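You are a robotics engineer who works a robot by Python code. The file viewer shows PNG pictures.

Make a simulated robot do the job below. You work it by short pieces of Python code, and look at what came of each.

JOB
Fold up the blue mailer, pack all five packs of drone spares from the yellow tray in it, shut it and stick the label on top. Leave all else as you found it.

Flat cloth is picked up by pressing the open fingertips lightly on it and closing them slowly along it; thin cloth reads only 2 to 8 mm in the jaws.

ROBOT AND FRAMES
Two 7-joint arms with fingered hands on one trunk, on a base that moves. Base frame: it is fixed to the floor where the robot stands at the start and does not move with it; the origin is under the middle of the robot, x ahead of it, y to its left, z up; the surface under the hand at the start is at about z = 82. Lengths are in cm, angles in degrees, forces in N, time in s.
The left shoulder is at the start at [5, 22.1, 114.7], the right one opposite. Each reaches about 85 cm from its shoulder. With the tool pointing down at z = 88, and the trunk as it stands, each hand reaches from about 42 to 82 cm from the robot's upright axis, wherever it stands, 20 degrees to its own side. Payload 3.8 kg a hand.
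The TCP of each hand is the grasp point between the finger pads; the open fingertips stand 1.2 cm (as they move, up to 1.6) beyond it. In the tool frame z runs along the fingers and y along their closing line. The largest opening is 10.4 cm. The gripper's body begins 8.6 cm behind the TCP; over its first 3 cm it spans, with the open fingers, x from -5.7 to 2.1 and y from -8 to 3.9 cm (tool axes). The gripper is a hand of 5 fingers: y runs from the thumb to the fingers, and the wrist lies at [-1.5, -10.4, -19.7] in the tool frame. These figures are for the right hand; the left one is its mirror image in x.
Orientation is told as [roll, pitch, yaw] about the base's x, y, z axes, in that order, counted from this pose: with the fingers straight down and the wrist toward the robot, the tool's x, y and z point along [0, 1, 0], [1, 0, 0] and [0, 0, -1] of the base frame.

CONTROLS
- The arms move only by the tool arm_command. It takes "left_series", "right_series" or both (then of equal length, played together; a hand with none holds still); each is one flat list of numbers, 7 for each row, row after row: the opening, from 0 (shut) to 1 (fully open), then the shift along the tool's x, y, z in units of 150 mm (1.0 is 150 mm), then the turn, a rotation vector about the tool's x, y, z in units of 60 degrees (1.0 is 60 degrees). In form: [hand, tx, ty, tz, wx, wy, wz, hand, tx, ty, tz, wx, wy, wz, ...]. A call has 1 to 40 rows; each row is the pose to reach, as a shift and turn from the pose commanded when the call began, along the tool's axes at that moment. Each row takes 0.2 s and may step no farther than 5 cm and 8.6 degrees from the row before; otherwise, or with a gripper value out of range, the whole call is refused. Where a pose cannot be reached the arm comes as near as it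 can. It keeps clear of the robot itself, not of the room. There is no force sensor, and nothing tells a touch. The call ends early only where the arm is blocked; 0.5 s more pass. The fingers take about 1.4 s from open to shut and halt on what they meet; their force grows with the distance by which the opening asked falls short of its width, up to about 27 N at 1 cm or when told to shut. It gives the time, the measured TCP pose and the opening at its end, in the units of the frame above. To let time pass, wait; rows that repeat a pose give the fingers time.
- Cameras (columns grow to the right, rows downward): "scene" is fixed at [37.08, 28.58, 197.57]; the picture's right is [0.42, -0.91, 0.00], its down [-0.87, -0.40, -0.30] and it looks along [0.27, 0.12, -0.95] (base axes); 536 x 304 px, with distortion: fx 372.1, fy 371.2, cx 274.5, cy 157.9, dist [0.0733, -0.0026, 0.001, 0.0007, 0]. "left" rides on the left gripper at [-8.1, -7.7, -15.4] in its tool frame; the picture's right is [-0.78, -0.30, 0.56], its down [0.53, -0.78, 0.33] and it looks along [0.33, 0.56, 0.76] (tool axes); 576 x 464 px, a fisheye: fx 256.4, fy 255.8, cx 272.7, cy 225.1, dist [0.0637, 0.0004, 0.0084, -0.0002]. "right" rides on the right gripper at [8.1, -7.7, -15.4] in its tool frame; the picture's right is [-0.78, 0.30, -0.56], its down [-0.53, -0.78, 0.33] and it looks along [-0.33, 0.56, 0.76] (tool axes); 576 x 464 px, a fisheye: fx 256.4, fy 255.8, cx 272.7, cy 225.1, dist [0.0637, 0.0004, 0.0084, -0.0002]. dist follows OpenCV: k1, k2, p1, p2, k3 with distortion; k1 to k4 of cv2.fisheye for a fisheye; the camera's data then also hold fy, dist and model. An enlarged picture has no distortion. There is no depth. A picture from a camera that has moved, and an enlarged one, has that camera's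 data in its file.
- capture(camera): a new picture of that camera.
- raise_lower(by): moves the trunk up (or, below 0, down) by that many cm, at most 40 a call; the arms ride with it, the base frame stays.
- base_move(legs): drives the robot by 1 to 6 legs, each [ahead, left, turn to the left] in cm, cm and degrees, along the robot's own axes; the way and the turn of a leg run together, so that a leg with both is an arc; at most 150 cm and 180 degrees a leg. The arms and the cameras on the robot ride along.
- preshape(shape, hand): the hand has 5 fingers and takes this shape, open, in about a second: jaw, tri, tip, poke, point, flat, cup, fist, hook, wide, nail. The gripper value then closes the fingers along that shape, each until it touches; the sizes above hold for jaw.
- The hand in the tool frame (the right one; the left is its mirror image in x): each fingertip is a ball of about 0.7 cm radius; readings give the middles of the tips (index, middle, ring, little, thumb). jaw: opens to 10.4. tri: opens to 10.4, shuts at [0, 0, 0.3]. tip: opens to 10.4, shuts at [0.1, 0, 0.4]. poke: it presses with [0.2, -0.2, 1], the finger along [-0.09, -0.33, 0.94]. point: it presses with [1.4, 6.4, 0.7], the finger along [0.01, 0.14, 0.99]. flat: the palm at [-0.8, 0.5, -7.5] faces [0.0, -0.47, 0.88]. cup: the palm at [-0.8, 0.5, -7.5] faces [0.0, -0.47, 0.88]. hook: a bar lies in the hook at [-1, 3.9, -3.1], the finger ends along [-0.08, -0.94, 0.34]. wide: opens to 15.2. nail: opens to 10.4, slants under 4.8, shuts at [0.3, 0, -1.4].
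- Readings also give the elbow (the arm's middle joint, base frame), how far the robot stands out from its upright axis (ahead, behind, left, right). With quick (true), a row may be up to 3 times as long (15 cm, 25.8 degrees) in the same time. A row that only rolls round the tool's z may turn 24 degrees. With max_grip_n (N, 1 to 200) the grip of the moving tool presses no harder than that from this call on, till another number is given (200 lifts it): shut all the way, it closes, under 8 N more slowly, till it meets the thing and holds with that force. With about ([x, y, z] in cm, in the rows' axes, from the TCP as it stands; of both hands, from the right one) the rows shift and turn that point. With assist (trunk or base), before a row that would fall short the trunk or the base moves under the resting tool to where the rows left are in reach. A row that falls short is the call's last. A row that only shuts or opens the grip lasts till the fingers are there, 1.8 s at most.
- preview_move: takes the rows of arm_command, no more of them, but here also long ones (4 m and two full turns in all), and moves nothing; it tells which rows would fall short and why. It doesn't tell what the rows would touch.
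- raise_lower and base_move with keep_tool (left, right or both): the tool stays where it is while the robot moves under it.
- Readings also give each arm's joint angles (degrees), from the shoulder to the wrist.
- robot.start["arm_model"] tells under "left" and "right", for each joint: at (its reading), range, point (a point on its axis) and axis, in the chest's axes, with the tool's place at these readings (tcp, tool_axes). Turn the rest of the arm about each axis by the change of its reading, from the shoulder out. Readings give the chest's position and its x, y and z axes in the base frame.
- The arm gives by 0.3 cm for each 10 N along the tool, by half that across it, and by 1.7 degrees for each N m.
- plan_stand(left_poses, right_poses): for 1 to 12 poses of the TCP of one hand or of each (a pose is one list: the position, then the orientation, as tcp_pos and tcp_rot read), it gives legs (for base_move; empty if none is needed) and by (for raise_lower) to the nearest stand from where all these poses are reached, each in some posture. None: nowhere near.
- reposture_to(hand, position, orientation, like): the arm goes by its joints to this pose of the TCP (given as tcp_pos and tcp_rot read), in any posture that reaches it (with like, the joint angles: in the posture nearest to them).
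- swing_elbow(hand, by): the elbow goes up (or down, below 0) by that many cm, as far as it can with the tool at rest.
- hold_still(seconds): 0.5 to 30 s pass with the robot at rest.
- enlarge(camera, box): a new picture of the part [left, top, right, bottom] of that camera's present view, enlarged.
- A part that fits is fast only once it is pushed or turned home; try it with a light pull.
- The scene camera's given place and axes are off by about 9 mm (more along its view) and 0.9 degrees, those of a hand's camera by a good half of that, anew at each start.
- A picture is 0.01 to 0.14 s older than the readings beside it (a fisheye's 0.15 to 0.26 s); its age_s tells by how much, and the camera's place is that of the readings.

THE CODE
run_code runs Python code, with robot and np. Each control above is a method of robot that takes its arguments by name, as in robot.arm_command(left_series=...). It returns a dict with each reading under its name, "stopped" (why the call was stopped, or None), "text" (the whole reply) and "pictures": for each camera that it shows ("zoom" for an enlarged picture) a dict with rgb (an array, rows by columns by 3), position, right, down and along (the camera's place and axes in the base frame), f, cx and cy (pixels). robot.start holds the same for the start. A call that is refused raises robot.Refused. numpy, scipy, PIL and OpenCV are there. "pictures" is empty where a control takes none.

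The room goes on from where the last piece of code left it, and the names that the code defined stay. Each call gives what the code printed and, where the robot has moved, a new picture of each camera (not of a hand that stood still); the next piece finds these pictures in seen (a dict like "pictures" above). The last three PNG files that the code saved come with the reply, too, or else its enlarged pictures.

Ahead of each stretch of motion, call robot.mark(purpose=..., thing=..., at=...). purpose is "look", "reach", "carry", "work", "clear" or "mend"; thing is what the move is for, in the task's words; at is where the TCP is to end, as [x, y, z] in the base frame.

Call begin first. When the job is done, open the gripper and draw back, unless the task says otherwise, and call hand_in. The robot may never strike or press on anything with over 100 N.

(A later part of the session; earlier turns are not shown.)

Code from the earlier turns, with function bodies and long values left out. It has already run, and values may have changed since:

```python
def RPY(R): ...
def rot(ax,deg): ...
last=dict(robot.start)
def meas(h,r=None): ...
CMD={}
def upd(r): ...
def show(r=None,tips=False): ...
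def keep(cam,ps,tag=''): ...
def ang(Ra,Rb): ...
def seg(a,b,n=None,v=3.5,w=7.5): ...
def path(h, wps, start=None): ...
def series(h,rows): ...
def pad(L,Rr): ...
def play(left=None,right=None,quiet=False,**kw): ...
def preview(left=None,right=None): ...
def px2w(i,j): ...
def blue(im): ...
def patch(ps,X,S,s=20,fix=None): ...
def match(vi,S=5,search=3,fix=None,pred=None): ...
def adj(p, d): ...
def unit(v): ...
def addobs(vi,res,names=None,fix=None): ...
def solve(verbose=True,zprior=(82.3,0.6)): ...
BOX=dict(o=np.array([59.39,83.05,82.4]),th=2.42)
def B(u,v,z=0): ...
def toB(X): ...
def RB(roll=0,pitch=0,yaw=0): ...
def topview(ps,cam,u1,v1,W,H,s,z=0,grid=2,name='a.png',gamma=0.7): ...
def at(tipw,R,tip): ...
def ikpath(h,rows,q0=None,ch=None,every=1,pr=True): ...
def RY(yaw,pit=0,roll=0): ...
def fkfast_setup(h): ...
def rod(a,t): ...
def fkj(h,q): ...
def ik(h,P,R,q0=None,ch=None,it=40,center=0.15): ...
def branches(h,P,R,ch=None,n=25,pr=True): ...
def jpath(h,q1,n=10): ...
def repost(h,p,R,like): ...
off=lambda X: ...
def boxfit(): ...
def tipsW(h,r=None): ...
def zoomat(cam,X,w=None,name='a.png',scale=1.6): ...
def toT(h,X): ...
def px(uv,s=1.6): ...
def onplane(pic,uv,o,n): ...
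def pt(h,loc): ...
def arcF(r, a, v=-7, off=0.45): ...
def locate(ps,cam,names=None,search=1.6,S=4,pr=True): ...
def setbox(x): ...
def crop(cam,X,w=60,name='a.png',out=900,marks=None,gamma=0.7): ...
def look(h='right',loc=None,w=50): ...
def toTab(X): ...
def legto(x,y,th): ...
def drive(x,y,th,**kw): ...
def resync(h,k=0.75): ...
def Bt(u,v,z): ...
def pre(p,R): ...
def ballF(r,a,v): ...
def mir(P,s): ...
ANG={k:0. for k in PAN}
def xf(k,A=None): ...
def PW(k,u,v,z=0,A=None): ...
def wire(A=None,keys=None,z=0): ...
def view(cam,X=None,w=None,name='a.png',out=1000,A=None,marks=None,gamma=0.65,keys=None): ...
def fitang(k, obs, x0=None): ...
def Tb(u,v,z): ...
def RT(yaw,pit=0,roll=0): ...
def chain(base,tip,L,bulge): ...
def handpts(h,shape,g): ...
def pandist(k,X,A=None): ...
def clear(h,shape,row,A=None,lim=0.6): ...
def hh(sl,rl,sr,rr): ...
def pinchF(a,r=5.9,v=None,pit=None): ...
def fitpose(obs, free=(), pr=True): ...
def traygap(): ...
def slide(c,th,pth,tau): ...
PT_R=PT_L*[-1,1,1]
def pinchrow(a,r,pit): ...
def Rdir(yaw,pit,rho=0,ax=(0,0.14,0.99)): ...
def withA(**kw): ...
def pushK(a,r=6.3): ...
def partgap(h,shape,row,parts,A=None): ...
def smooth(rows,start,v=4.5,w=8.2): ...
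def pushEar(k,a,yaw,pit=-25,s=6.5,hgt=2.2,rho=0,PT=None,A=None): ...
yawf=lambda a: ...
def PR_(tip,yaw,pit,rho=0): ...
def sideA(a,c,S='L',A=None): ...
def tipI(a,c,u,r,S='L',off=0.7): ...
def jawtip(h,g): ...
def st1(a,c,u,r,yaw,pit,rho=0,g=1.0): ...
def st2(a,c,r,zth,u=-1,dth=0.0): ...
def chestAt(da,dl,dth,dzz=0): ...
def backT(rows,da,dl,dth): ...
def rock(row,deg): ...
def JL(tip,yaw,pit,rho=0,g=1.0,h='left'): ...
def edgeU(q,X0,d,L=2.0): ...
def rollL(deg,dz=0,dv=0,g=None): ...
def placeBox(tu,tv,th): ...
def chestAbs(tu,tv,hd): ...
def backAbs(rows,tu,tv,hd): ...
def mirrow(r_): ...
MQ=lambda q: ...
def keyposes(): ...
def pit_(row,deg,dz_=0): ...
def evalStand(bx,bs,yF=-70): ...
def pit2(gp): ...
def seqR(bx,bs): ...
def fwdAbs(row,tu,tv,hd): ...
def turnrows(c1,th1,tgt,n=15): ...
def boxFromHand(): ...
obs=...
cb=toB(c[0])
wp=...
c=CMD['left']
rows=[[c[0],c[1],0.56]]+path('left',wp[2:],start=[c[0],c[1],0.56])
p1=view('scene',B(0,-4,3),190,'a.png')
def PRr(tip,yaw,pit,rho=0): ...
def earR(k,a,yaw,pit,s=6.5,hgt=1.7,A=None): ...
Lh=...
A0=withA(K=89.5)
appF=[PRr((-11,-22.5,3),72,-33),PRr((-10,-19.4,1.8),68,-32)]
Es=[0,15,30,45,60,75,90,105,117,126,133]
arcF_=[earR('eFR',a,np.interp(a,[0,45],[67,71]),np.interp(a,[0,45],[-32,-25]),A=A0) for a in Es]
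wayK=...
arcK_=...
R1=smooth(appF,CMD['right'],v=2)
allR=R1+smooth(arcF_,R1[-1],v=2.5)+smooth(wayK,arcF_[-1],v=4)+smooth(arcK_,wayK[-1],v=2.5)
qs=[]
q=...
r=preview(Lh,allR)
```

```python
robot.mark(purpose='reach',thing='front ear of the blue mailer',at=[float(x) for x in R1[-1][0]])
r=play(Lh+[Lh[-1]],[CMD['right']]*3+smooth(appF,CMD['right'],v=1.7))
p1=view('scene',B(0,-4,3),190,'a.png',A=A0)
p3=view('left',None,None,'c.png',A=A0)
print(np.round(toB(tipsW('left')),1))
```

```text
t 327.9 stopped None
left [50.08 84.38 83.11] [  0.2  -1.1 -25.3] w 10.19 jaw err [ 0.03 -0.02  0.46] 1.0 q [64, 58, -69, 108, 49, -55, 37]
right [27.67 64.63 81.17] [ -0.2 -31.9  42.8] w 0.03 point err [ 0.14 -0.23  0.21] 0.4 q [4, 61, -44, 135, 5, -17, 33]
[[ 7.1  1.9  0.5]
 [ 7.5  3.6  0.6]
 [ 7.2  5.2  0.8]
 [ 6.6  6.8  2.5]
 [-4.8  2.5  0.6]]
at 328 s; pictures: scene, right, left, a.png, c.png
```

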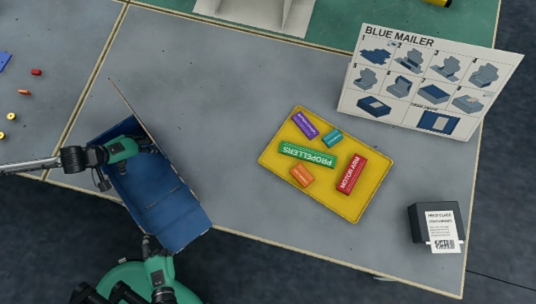

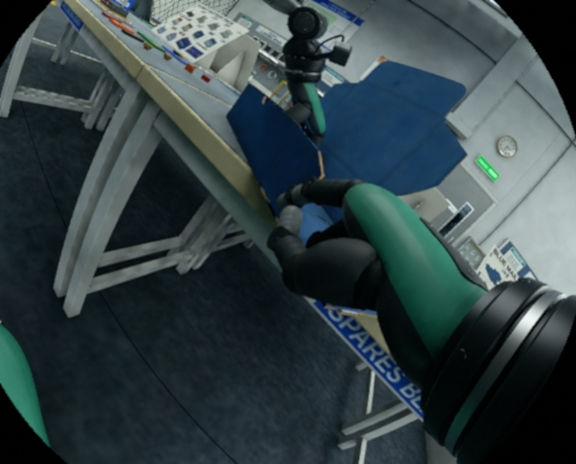

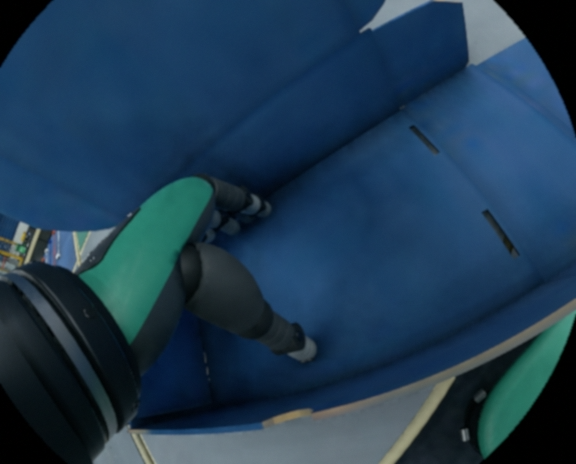

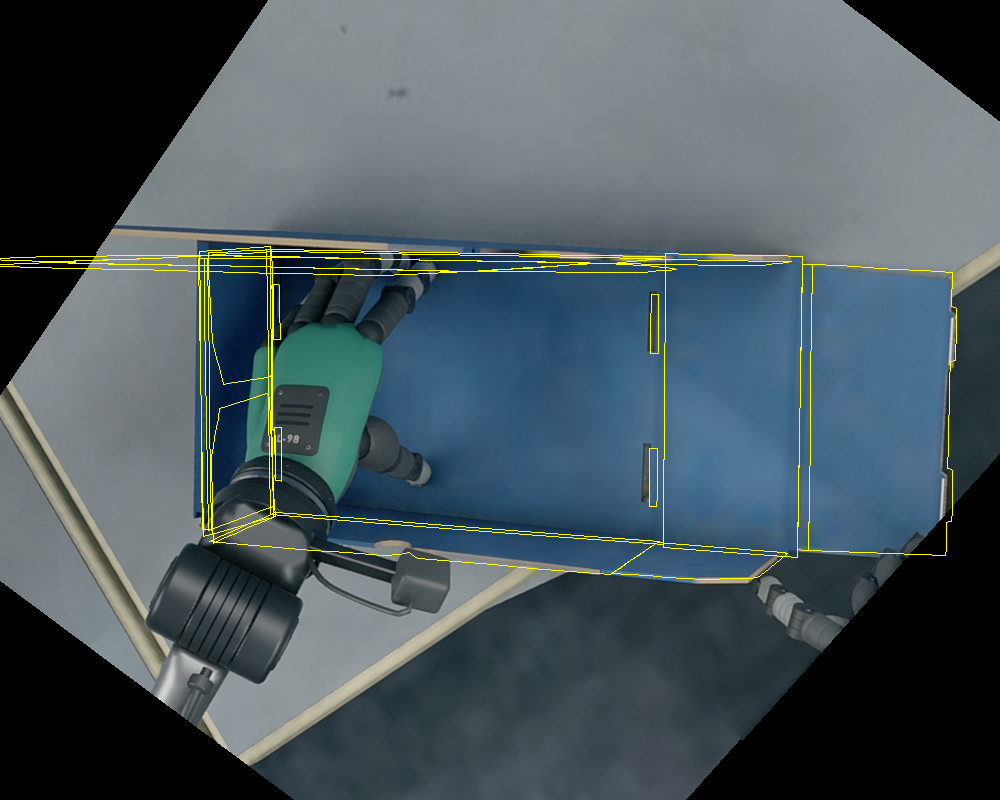

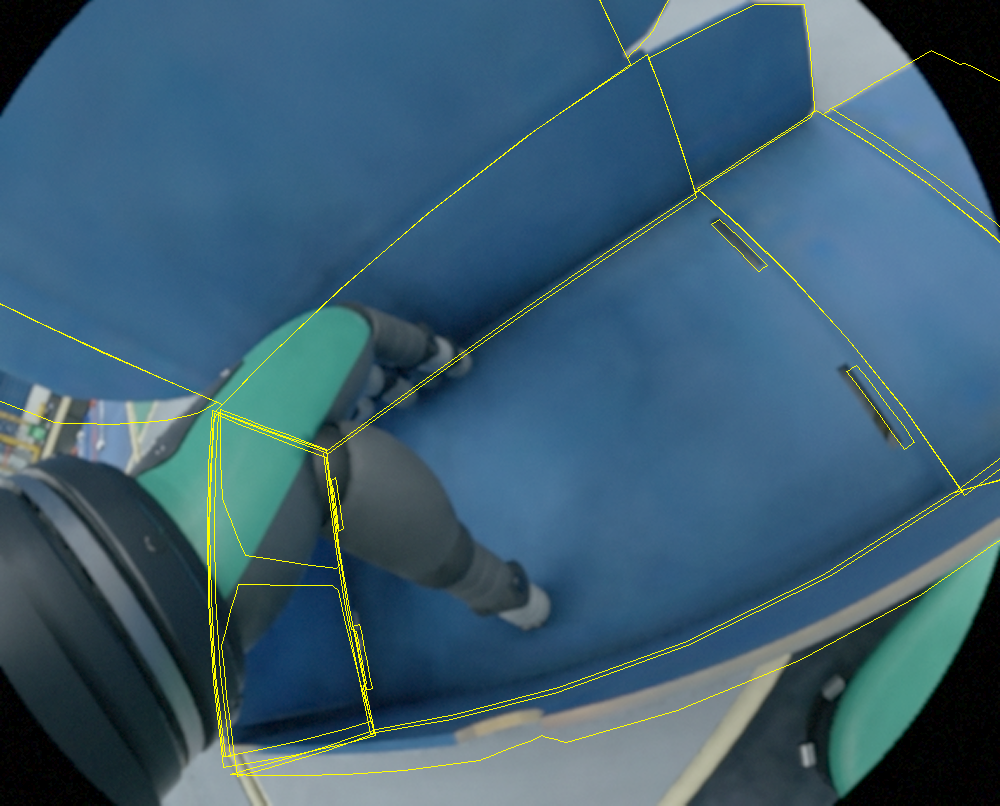

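```python
obs=[(p1,(653,292),'base',(6,-12.17,0)),(p1,(648,444),'base',(-2.7,-12.17,0)),(p1,(645,501),'base',(-6,-12.17,0)),(p1,(951,278),'IR',(7.58,-28.85,0)),(p1,(802,256),'SR',(8.3,-20.65,0)),(p1,(604,572),'F',(-15.9,-12.5,-.14)),(p1,(473,250),'lid',(31.95,-11.75,-.14)),(p1,(393,541),'F',(-14.85,0,0)),
(p3,(716,217),'base',(6,-12.17,0)),(p3,(762,265),'base',(2.7,-12.17,0)),(p3,(843,366),'base',(-2.7,-12.17,0)),(p3,(896,448),'base',(-6,-12.17,0)),(p3,(806,4),'eKR',(14.2,-20.2,0))]
fitpose(obs,free=('F','K')); print('DR edge',np.round(toB(PW('DR',23,-18.6,0)),2))
A0=dict(ANG)
arcF_=[earR('eFR',a,np.interp(a,[0,45],[67,71]),np.interp(a,[0,45],[-32,-25]),A=A0) for a in Es]
wayK=[PRr((-1.7,-12,1.9),73,-25),PRr((-0.8,-16,2.4),82,-26),PRr((3,-20.3,2.4),96,-28),PRr((7,-22.3,2.2),108,-30),PRr((9.7,-21.9,2),114,-30),PRr((10.0,-19.4,1.9),117,-30)]
rows=smooth(arcF_,CMD['right'],v=2.5)+[arcF_[-1]]+smooth(wayK,arcF_[-1],v=4)
h=CMD['left']; Lh=[[h[0]-[0,0,0.4],h[1],h[2]]]
r=preview(Lh,rows)
if 'every row' in r['text']:
    robot.mark(purpose='work',thing='front ear of the blue mailer',at=[float(x) for x in arcF_[-1][0]])
    r=play(Lh,rows)
    p1=view('scene',B(0,-4,3),190,'a.png',A=withA(eFR=86))
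    p3=view('left',None,None,'c.png',A=withA(eFR=86))
```

```text
fit [ 0.65  0.19 -2.02 85.97 88.03] res [ 2. -1.  1.  0.  1.  1.  2.  2.  2.  2. -3.  0.  1.  0.  9. -0. -3.  3. -4.  1. -2.  2. -0. -1. -1. -0.] tab [11.99  0.03  0.27] -37.17906916891204
DR edge [  8.59 -18.6   14.7 ]
every row is in reach
left fingertips at the last pose, as now bent (base frame): [[55.1, 81.3, 82.0], [56.3, 82.6, 82.0], [56.6, 84.2, 82.3], [56.8, 86.0, 84.0], [44.6, 87.0, 82.2]]
right fingertips at the last pose, as now bent (base frame): [[48.4, 60.7, 84.5], [50.8, 51.8, 85.9], [52.3, 51.4, 86.3], [53.5, 51.0, 86.6], [48.1, 56.6, 85.2]]
t 333.1 stopped None
left [50.34 84.15 83.27] [  0.3  -1.6 -25.3] w 9.28 jaw err [ 0.29 -0.25  1.02] 1.5 q [64, 58, -69, 108, 48, -54, 37]
right [49.97 55.09 81.13] [ -0.1 -30.3  89.5] w 9.59 point err [ 0.18 -0.18 -0.12] 0.3 q [70, 20, -60, 29, 128, -86, -104]
at 336 s; pictures: scene, right, left, a.png, c.png
```

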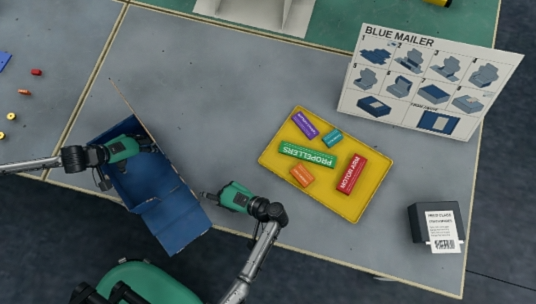

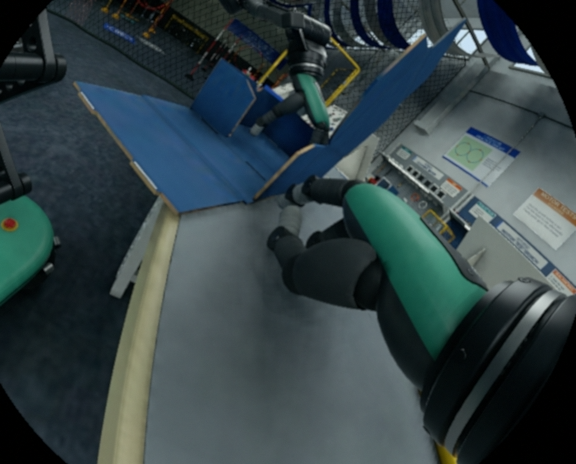

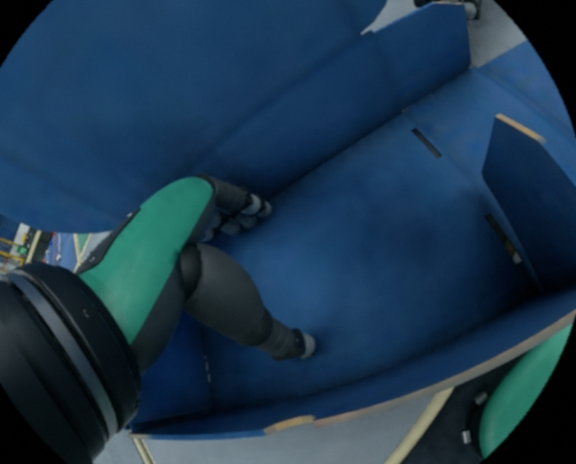

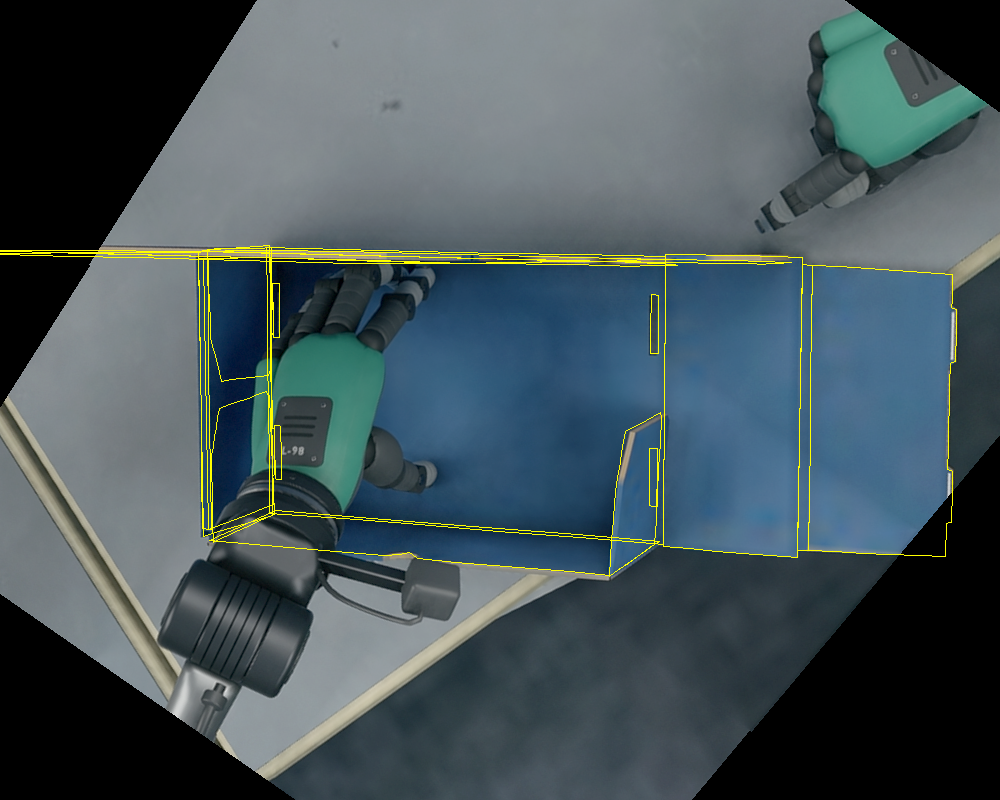

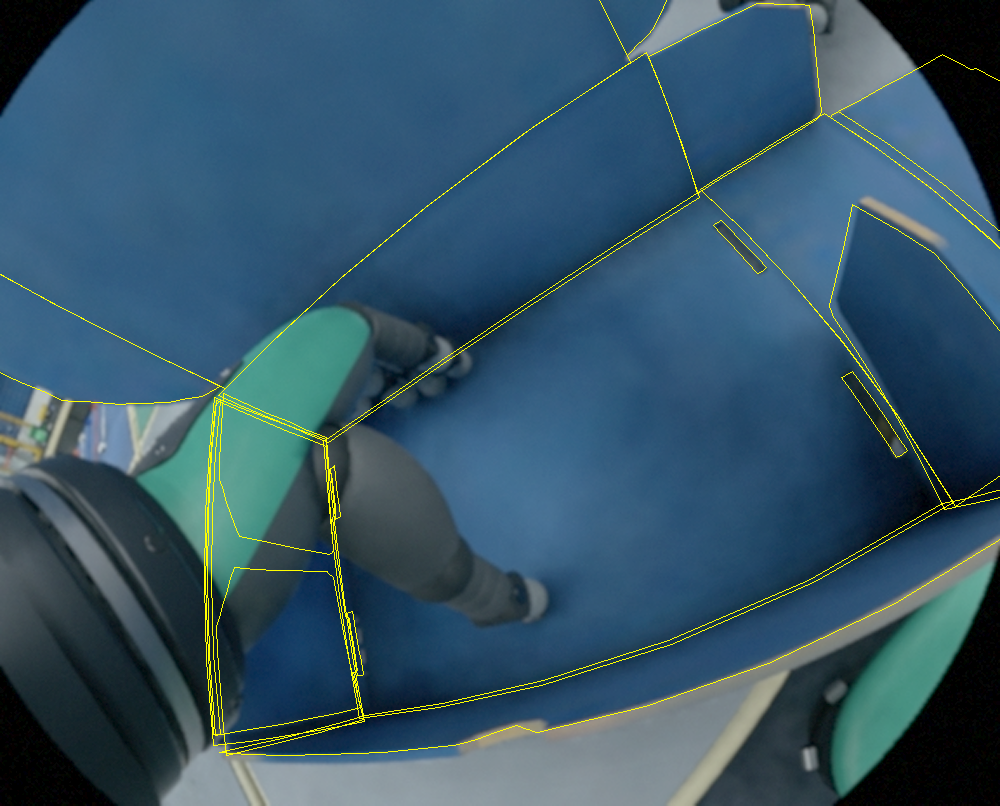

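```python
ANG['eFR']=85
import re
def truecmd(h,pr=True):
    def tips(row):
        t=robot.preview_move(**{h+'_series':[CMD[h][2]]+row})['text']; m=re.search(h+r' fingertips at the last pose[^:]*: (\[\[.*?\]\])',t); return np.array(eval(m.group(1)))
    T0_=tips([0,0,0,0,0,0]); ax=[]
    for i in range(2):
        v=[0.]*6; v[i]=10.; ax.append((tips(v)-T0_).mean(0)/150)
    U,_,Vt=np.linalg.svd(np.c_[ax[0],ax[1],np.cross(ax[0],ax[1])]); R_=U@Vt
    p=(T0_-np.array(last[h+'_fingertips'])@R_.T).mean(0)
    if pr: print(h,'cmd offset',np.round(p-CMD[h][0],2),round(ang(R_,CMD[h][1]),2),'meas-cmd',np.round(meas(h)[0]-p,2),'len',np.round(np.linalg.norm(ax,axis=1),3))
    return p,R_
for h_ in('left','right'): truecmd(h_)
```

```text
left cmd offset [ 0.05 -0.02  0.06] 0.13 meas-cmd [ 0.25 -0.23  0.96] len [1. 1.]
right cmd offset [ 0.02 -0.    0.07] 0.14 meas-cmd [ 0.16 -0.18 -0.2 ] len [1. 1.]
at 338 s; pictures: scene
```

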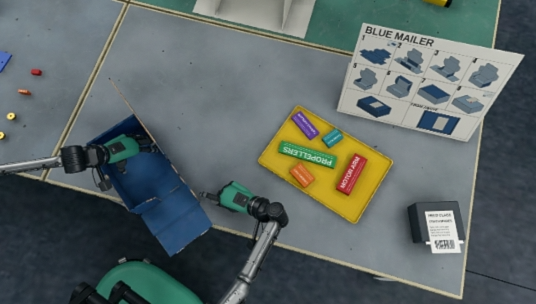

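```python
def exact(h):
    p,R_=truecmd(h); CMD[h]=[p,R_,CMD[h][2]]
def JR(tip,yaw,pit,rho=0,g=0.72): return JL(tip,yaw,pit,rho,g,'right')
Es2=[0,15,30,45,60,75,90,105,117,127,135]
arcK_=[earR('eKR',a,np.interp(a,[0,60,100,130],[117,105,85,72]),np.interp(a,[0,45],[-30,-25]),6.5,1.9,A=dict(ANG)) for a in Es2]
prk=JR((-2,-33,2.5),92,-64); prk[2]=1.0
out=[PRr((1.9,-12,2),73,-26),PRr((1.2,-16,2.8),76,-30),PRr((0,-24,4),84,-45),prk]
for r_ in out[1:]: print(clear('right','point',r_,withA(eKR=86),0.8))
print('jaw',clear('right','jaw',prk,withA(eKR=86),2.0))
rows=smooth(arcK_,CMD['right'],v=2.5)+[arcK_[-1]]+smooth(out,arcK_[-1],v=4.3)
r=preview(None,rows)
if 'every row' in r['text']:
    robot.mark(purpose='work',thing='back ear of the blue mailer',at=[float(x) for x in arcK_[-1][0]])
    r=play(None,rows,quiet=True)
    robot.mark(purpose='reach',thing='right side wall of the blue mailer',at=[float(x) for x in JR((-1,-26.5,-3),92,-77)[0]])
    r=upd(robot.preshape(shape='jaw',hand='right')); CMD['right'][2]=1.0; show(r)
    exact('left'); exact('right')
    p1=view('scene',B(0,-4,3),190,'a.png',A=withA(eKR=86))
    p3=view('left',None,None,'c.png',A=withA(eKR=86))
```

```text
jaw 
every row is in reach
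right fingertips at the last pose, as now bent (base frame): [[30.3, 55.3, 86.8], [28.9, 46.9, 83.0], [30.0, 45.8, 83.0], [30.9, 44.8, 83.2], [28.3, 52.0, 85.1]]
t 346.2 stopped None
left [50.19 84.26 83.32] [  0.3  -1.7 -25.6] w 9.23 jaw err [ 0.14 -0.14  1.07] 1.7 q [64, 58, -69, 108, 49, -54, 37]
right [30.26 52.27 81.26] [ -0.1 -64.2  64.3] w 9.53 jaw err [-0.06 -0.02  0.21] 0.3 q [75, 65, -124, 93, 37, 70, 19]
left cmd offset [-0.02 -0.01  0.06] 0.13 meas-cmd [ 0.16 -0.13  1.02] len [1. 1.]
right cmd offset [ 0.   -0.05  0.43] 0.13 meas-cmd [-0.07  0.03 -0.21] len [1. 1.]
at 349 s; pictures: scene, right, a.png, c.png
```

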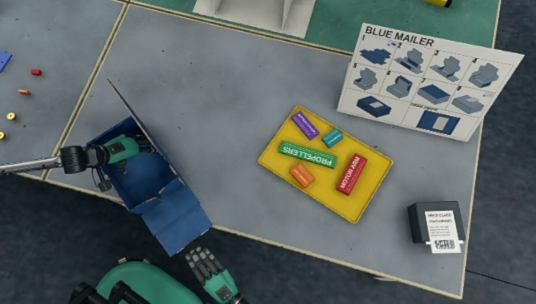

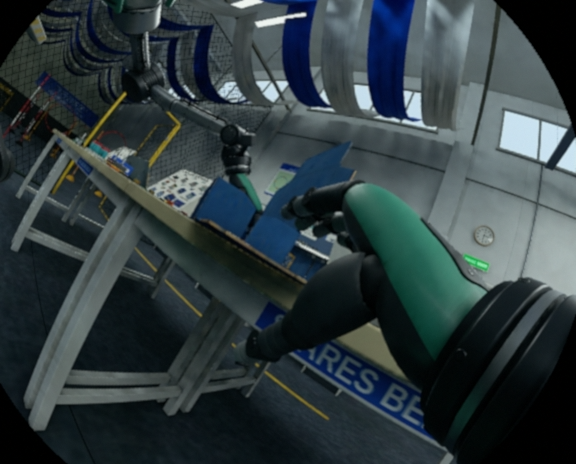

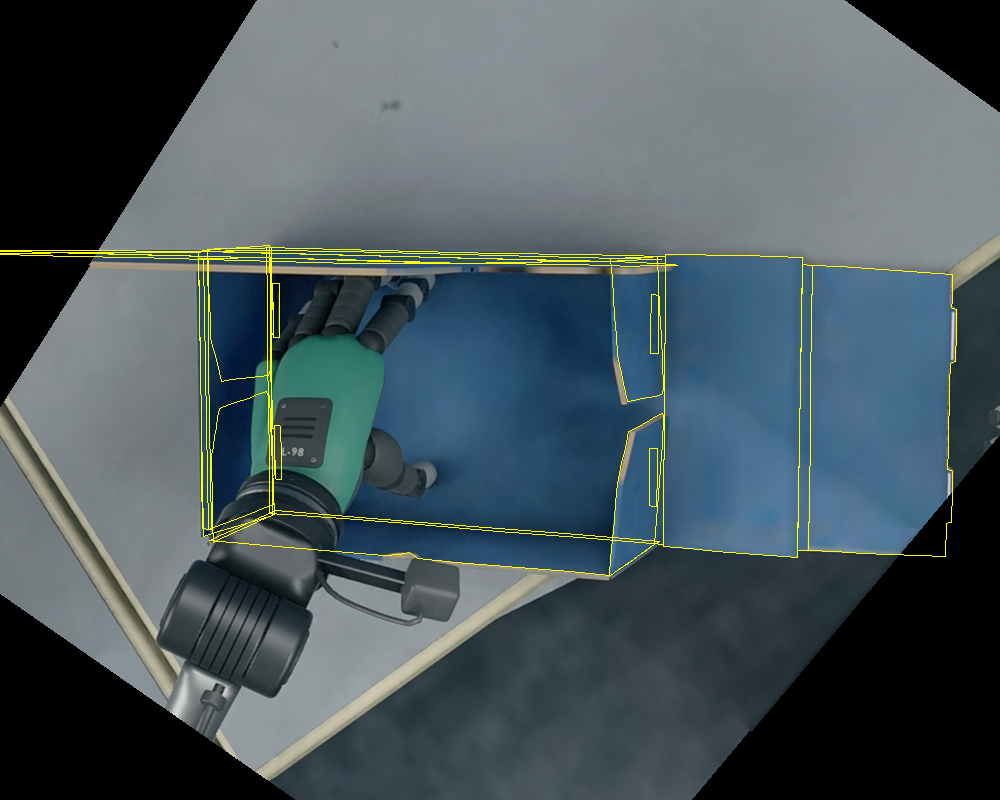

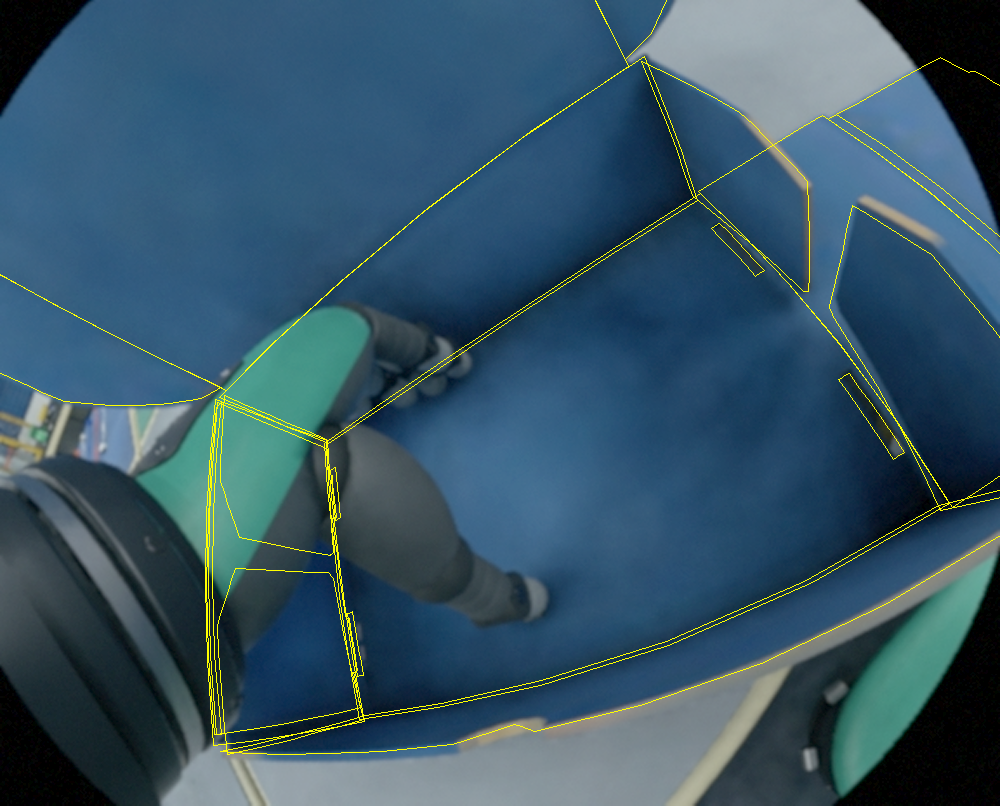

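```python
ANG.update(eKR=86,K=89.5); AE=withA(eFR=89,eKR=89)
GS=0.72
def sR(a,c,u,r,yaw,pit,g=GS):
    R_=RY(yaw,pit); return [at(tipI(a,c,u,r,'R'),R_,jawtip('right',g)),R_,g]
und=[JR((-1.8,-32.3,-1.2),92,-72),JR((-1.7,-31,-4.6),92,-78),JR((-1.5,-27.2,-4.6),92,-80)]
S1=[(-8,0,-1.4,5.6,92,-80),(8,3,-1.3,5.6,92,-80),(22,5,-1.2,5.5,92,-80),(37,7,-1.1,5.4,91,-80),(52,9,-1,5.3,91,-79),(65,11,-1,5.3,90,-78),(77,13,-1,5.3,90,-77)]
S2=[(87,20,-1,5.3,90,-72),(90,38,-1,5.3,90,-59),(90,56,-1,5.4,90,-48),(90,75,-1,5.5,90,-37),(90,92,-1,5.5,90,-28),(90,108,-1,5.6,90,-20)]
S3=[(90,122,-1,5.7,90,-14),(90,136,-1,5.8,90,-9),(90,149,-1,5.9,90,-5),(90,160,-1,6.0,90,-3)]
k1=[sR(*s_) for s_ in S1]; k2=[sR(*s_) for s_ in S2]; k3=[sR(*s_) for s_ in S3]
rows0=smooth(und,CMD['right'],v=3.2)
for r_ in rows0: print(np.round(toB(r_[0]+r_[1]@jawtip('right',GS)),1),round(r_[2],2),clear('right','jaw',r_,withA(SR=-2),0.8))
Hm=list(meas('left'))+[1.0]
for s_,r_ in zip(S1+S2+S3,k1+k2+k3):
    A_=sideA(s_[0],s_[1],'R'); print(s_[:2],np.round(toB(r_[0]+r_[1]@jawtip('right',GS)),1),np.round(toB(r_[0]+r_[1]@[0,-4.45,0.2]),1),clear('right','jaw',r_,A_,-0.05),'|',hh('jaw',Hm,'jaw',r_),'|',' '.join(x for x in clear('left','jaw',Hm,A_,1.0).replace(' ','|').split('|') if x.startswith('IR')))
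r=preview(None,rows0+smooth(k1+k2+k3,rows0[-1],v=3))
```

```text
[ -1.9 -32.7   0.9] 0.86 
[ -1.8 -32.3  -1.2] 0.72 
[ -1.8 -31.6  -2.9] 0.72 
[ -1.7 -31.   -4.6] 0.72 
[ -1.6 -29.1  -4.6] 0.72 
[ -1.5 -27.2  -4.6] 0.72 
(-8, 0) [ -1.4 -26.6  -2.9] [ -1.6 -28.3 -11.6] IR:idx2 -0.2 IR:idx3 -0.7 IR:lit3 -0.6 IR:litT -0.6 IR:mid2 -0.1 IR:mid3 -0.7 IR:ring2 -0.2 IR:ring3 -0.8 IR:ringT -0.2 | 25.5 cam/idxT | 
(8, 3) [ -1.3 -26.8   1.3] [ -1.5 -28.5  -7.4] IR:idx2 -0.8 IR:idx3 -0.8 IR:mid2 -0.6 IR:mid3 -0.9 IR:ring2 -0.6 IR:ring3 -0.7 IR:ringT -0.1 | 22.9 cam/idxT | 
(22, 5) [ -1.2 -25.9   4.8] [ -1.4 -27.6  -3.9] IR:idx2 -0.4 IR:idx3 -0.4 IR:mid2 -0.6 IR:mid3 -0.6 IR:midT -0.1 IR:ring2 -0.2 IR:ring3 -0.2 | 20.2 cam/idxT | 
(37, 7) [ -1.1 -24.    8.1] [ -1.3 -25.7  -0.6] IR:midT -0.1 | 17.0 cam/idxT | 
(52, 9) [ -1.  -21.3  10.8] [ -1.2 -23.1   2.1] IR:midT -0.1 | 13.7 cam/idxT | 
(65, 11) [ -1.  -18.4  12.5] [ -1.2 -20.4   3.9]  | 10.6 cam/idxT | 
(77, 13) [ -1.  -15.5  13.4] [ -1.3 -17.6   4.8]  | 7.9 cam/idxT | 
(87, 20) [ -1.  -12.4  13.6] [ -1.2 -15.3   5.2]  | 5.7 cam/idxT | 
(90, 38) [ -1. -10.  13.] [ -1.3 -14.7   5.5]  | 4.5 cam/idx2 | IR:cam
(90, 56) [-1.  -8.5 12. ] [ -1.3 -14.6   5.5]  | 3.9 cam/idx2 | 
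(90, 75) [-1.  -7.3 10.4] [ -1.3 -14.5   5.2]  | 3.6 cam/idx1 | 
(90, 92) [-1.  -6.8  8.8] [ -1.2 -14.7   4.8]  | 3.8 cam/idx1 | 
(90, 108) [-1.  -6.7  7.1] [ -1.2 -15.1   4.2]  | 4.0 cam/idx1 | 
(90, 122) [-1.  -7.   5.7] [ -1.3 -15.6   3.7]  | 4.2 cam/palm | 
(90, 136) [-1.  -7.6  4.3] [ -1.3 -16.4   3.1]  | 4.6 cam/palm | 
(90, 149) [-1.  -8.5  3.2] [ -1.2 -17.3   2.6]  | 5.3 cam/palm | 
(90, 160) [-1.  -9.4  2.4] [ -1.2 -18.2   2.1]  | 6.0 cam/palm | 
every row is in reach
right fingertips at the last pose, as now bent (base frame): [[43.3, 76.3, 84.6], [44.8, 75.6, 84.5], [46.4, 74.9, 84.9], [47.4, 73.6, 86.6], [38.3, 65.8, 84.1]]
at 352 s; pictures: scene
```

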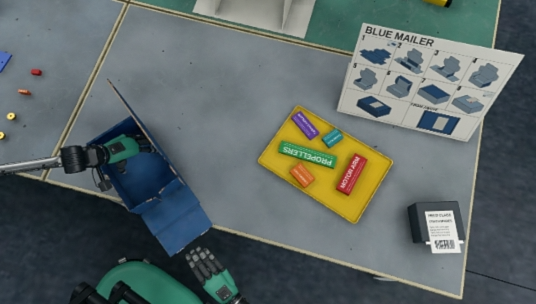

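```python
robot.mark(purpose='work',thing='right side wall of the blue mailer',at=[float(x) for x in k3[-1][0]])
r=play(None,rows0+smooth(k1,rows0[-1],v=3))
A_=sideA(77,13,'R')
p1=view('scene',B(0,-4,3),190,'a.png',A=A_)
p3=view('left',None,None,'c.png',A=A_)
print(last['right_fingertips'])
```

```text
t 355.9 stopped None
left [50.23 84.25 83.33] [  0.2  -1.5 -25.4] w 9.23 jaw err [ 0.2  -0.14  1.03] 1.4 q [64, 58, -69, 108, 49, -54, 37]
right [39.6  68.12 91.14] [  0.2 -77.4  62.3] w 7.43 jaw err [-0.09 -0.09 -0.4 ] 0.4 q [74, 46, -109, 96, 55, 59, 10]
[[0.62, 4.49, 0.44], [-1.07, 4.35, 0.37], [-2.84, 4.51, -0.03], [-4.17, 4.52, -1.4], [-0.01, -4.52, 0.29]]
at 359 s; pictures: scene, right, a.png, c.png
```

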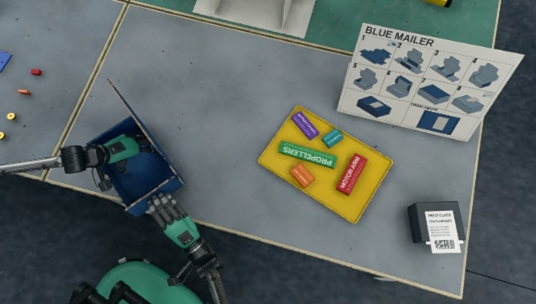

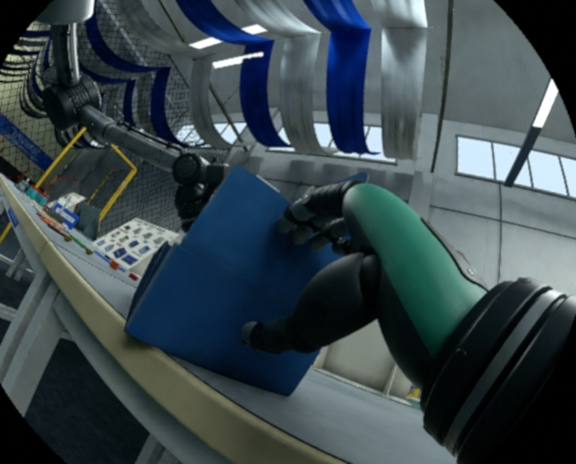

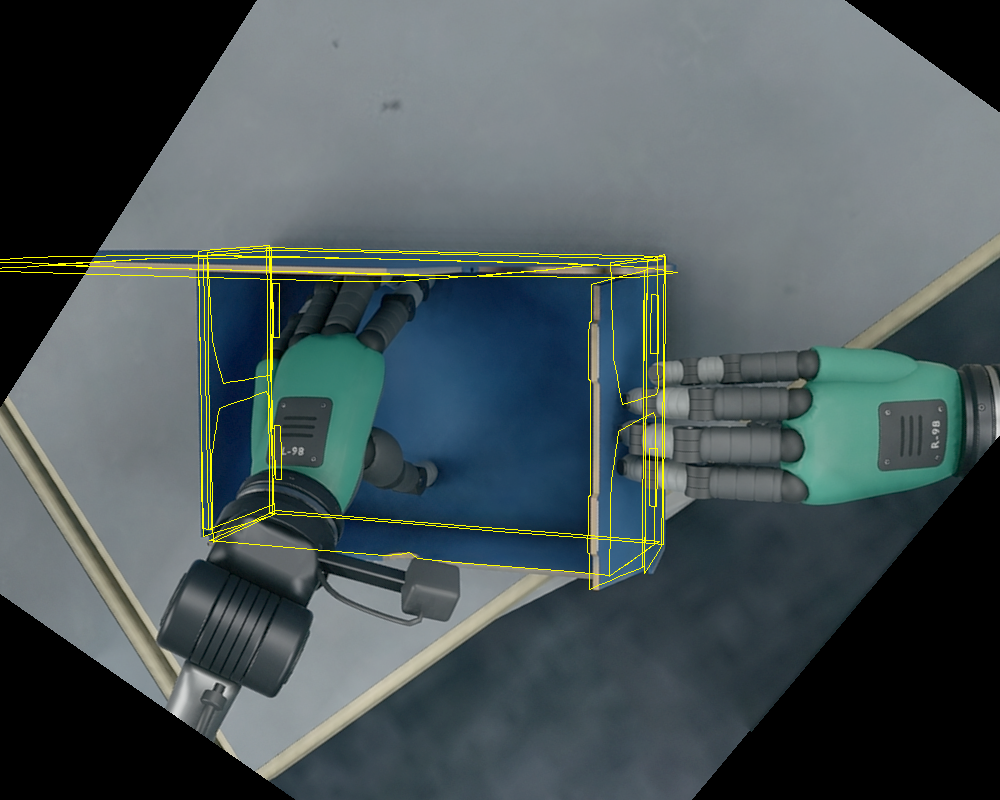

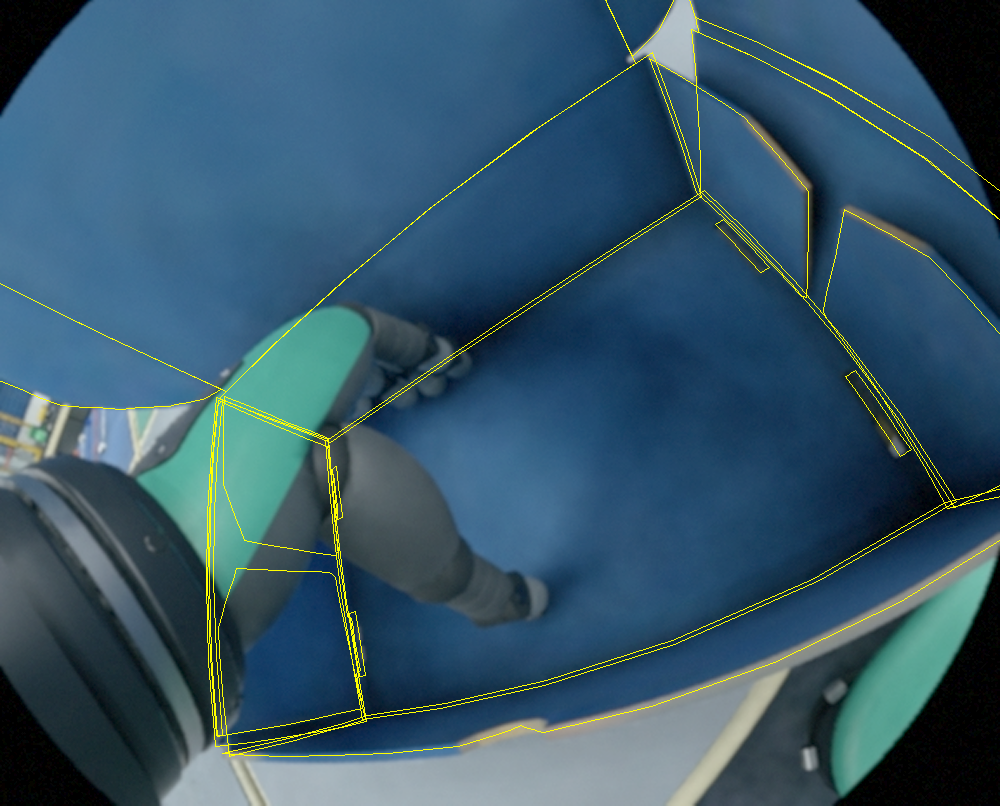

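```python
up=lambda rows,dz_:[[r_[0]+[0,0,dz_],r_[1],r_[2]] for r_ in rows]
r=play(None,smooth(up(k2+k3[:1],0.25),CMD['right'],v=2.5))
A_=sideA(90,122,'R')
p1=view('scene',B(0,-4,3),190,'a.png',A=A_)
p3=view('left',None,None,'c.png',A=A_)
print(last['right_fingertips'],np.round(toB(tipsW('right')),1))
```

```text
t 363.4 stopped None
left [50.2  84.29 83.31] [  0.2  -1.4 -25.5] w 9.15 jaw err [ 0.17 -0.1   1.01] 1.3 q [64, 58, -69, 108, 49, -54, 37]
right [42.33 73.14 87.28] [  0.  -14.1  62.4] w 7.44 jaw err [ 0.1   0.08 -0.28] 0.1 q [126, 16, -142, 103, 69, 7, 41]
[[0.58, 4.49, 0.31], [-0.93, 4.52, 0.33], [-2.84, 4.51, -0.03], [-4.17, 4.52, -1.4], [-0.01, -4.52, 0.29]] [[ -1.8  -6.8   5.7]
 [ -0.3  -6.8   5.7]
 [  1.6  -6.9   6.1]
 [  3.   -7.2   7.4]
 [ -1.2 -15.5   3.5]]
at 366 s; pictures: scene, right, a.png, c.png
```

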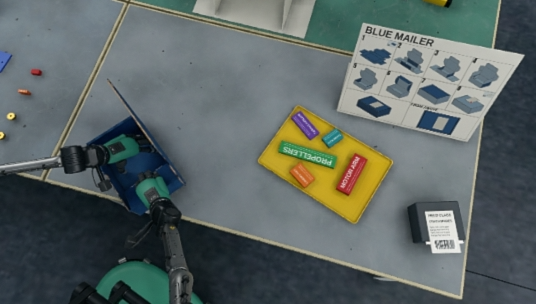

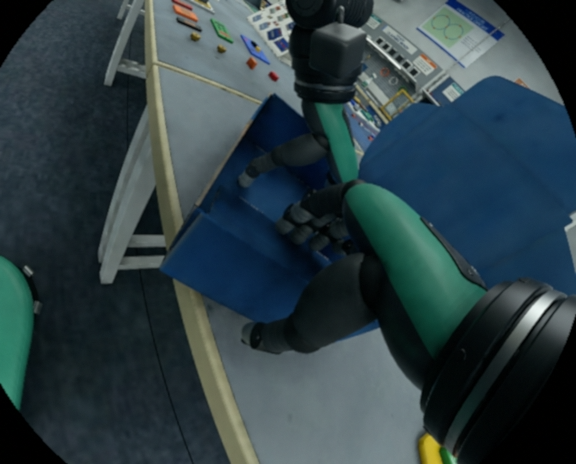

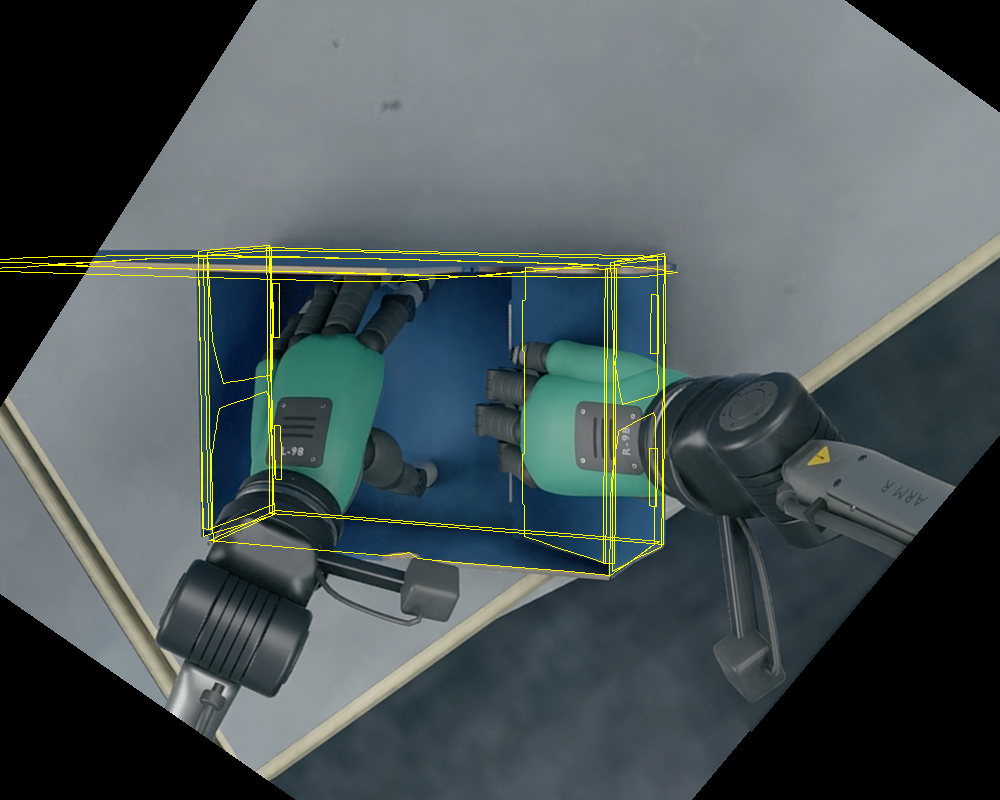

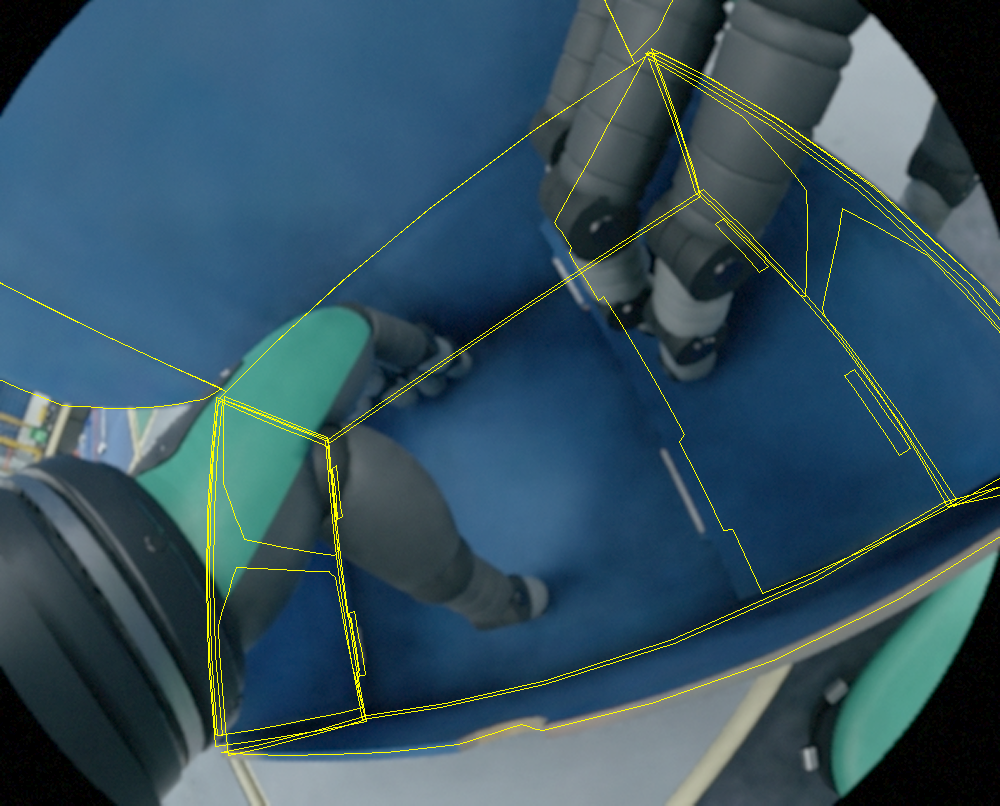

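```python
kk=up(k3[1:],0.25)
for r_,g in zip(kk,(0.45,0.15,0.0)): r_[2]=g
rows=smooth(kk,CMD['right'],v=1.3)
r=preview(None,rows+[[rows[-1][0]-2.0*rot('z',BOX['th'])[:,1],rows[-1][1],0]])
if 'every row' in r['text']:
    r=play(None,rows,max_grip_n=8)
    A_=sideA(90,160,'R')
    p1=view('scene',B(0,-4,3),190,'a.png',A=A_)
    p3=view('left',B(-2,-11,2),170,'c.png',keys=['base','sbR','sfR'],gamma=0.45)
    print(last['right_fingertips'],np.round(toB(tipsW('right')),1))
```

```text
every row is in reach
right fingertips at the last pose, as now bent (base frame): [[41.7, 73.3, 84.7], [43.2, 72.6, 84.7], [44.8, 71.9, 85.1], [46.0, 71.2, 86.5], [38.1, 65.2, 84.3]]
t 369.3 stopped None
left [50.21 84.25 83.31] [  0.2  -1.4 -25.5] w 9.13 jaw err [ 0.18 -0.14  1.01] 1.3 q [65, 58, -70, 108, 49, -54, 37]
right [41.15 70.86 84.8 ] [-0.2 -3.  62.4] w 6.66 jaw err [ 0.05 -0.04 -0.37] 0.2 q [130, 10, -146, 102, 20, 7, 96]
[[0.63, 4.51, 0.43], [-1.12, 4.51, 0.37], [-2.87, 4.23, 0.04], [-4.12, 3.76, -1.3], [0.01, -3.27, 0.32]] [[ -1.8  -9.3   2.3]
 [ -0.1  -9.3   2.3]
 [  1.7  -9.6   2.6]
 [  2.9 -10.1   4. ]
 [ -1.2 -17.    2. ]]
at 372 s; pictures: scene, right, a.png, c.png
```

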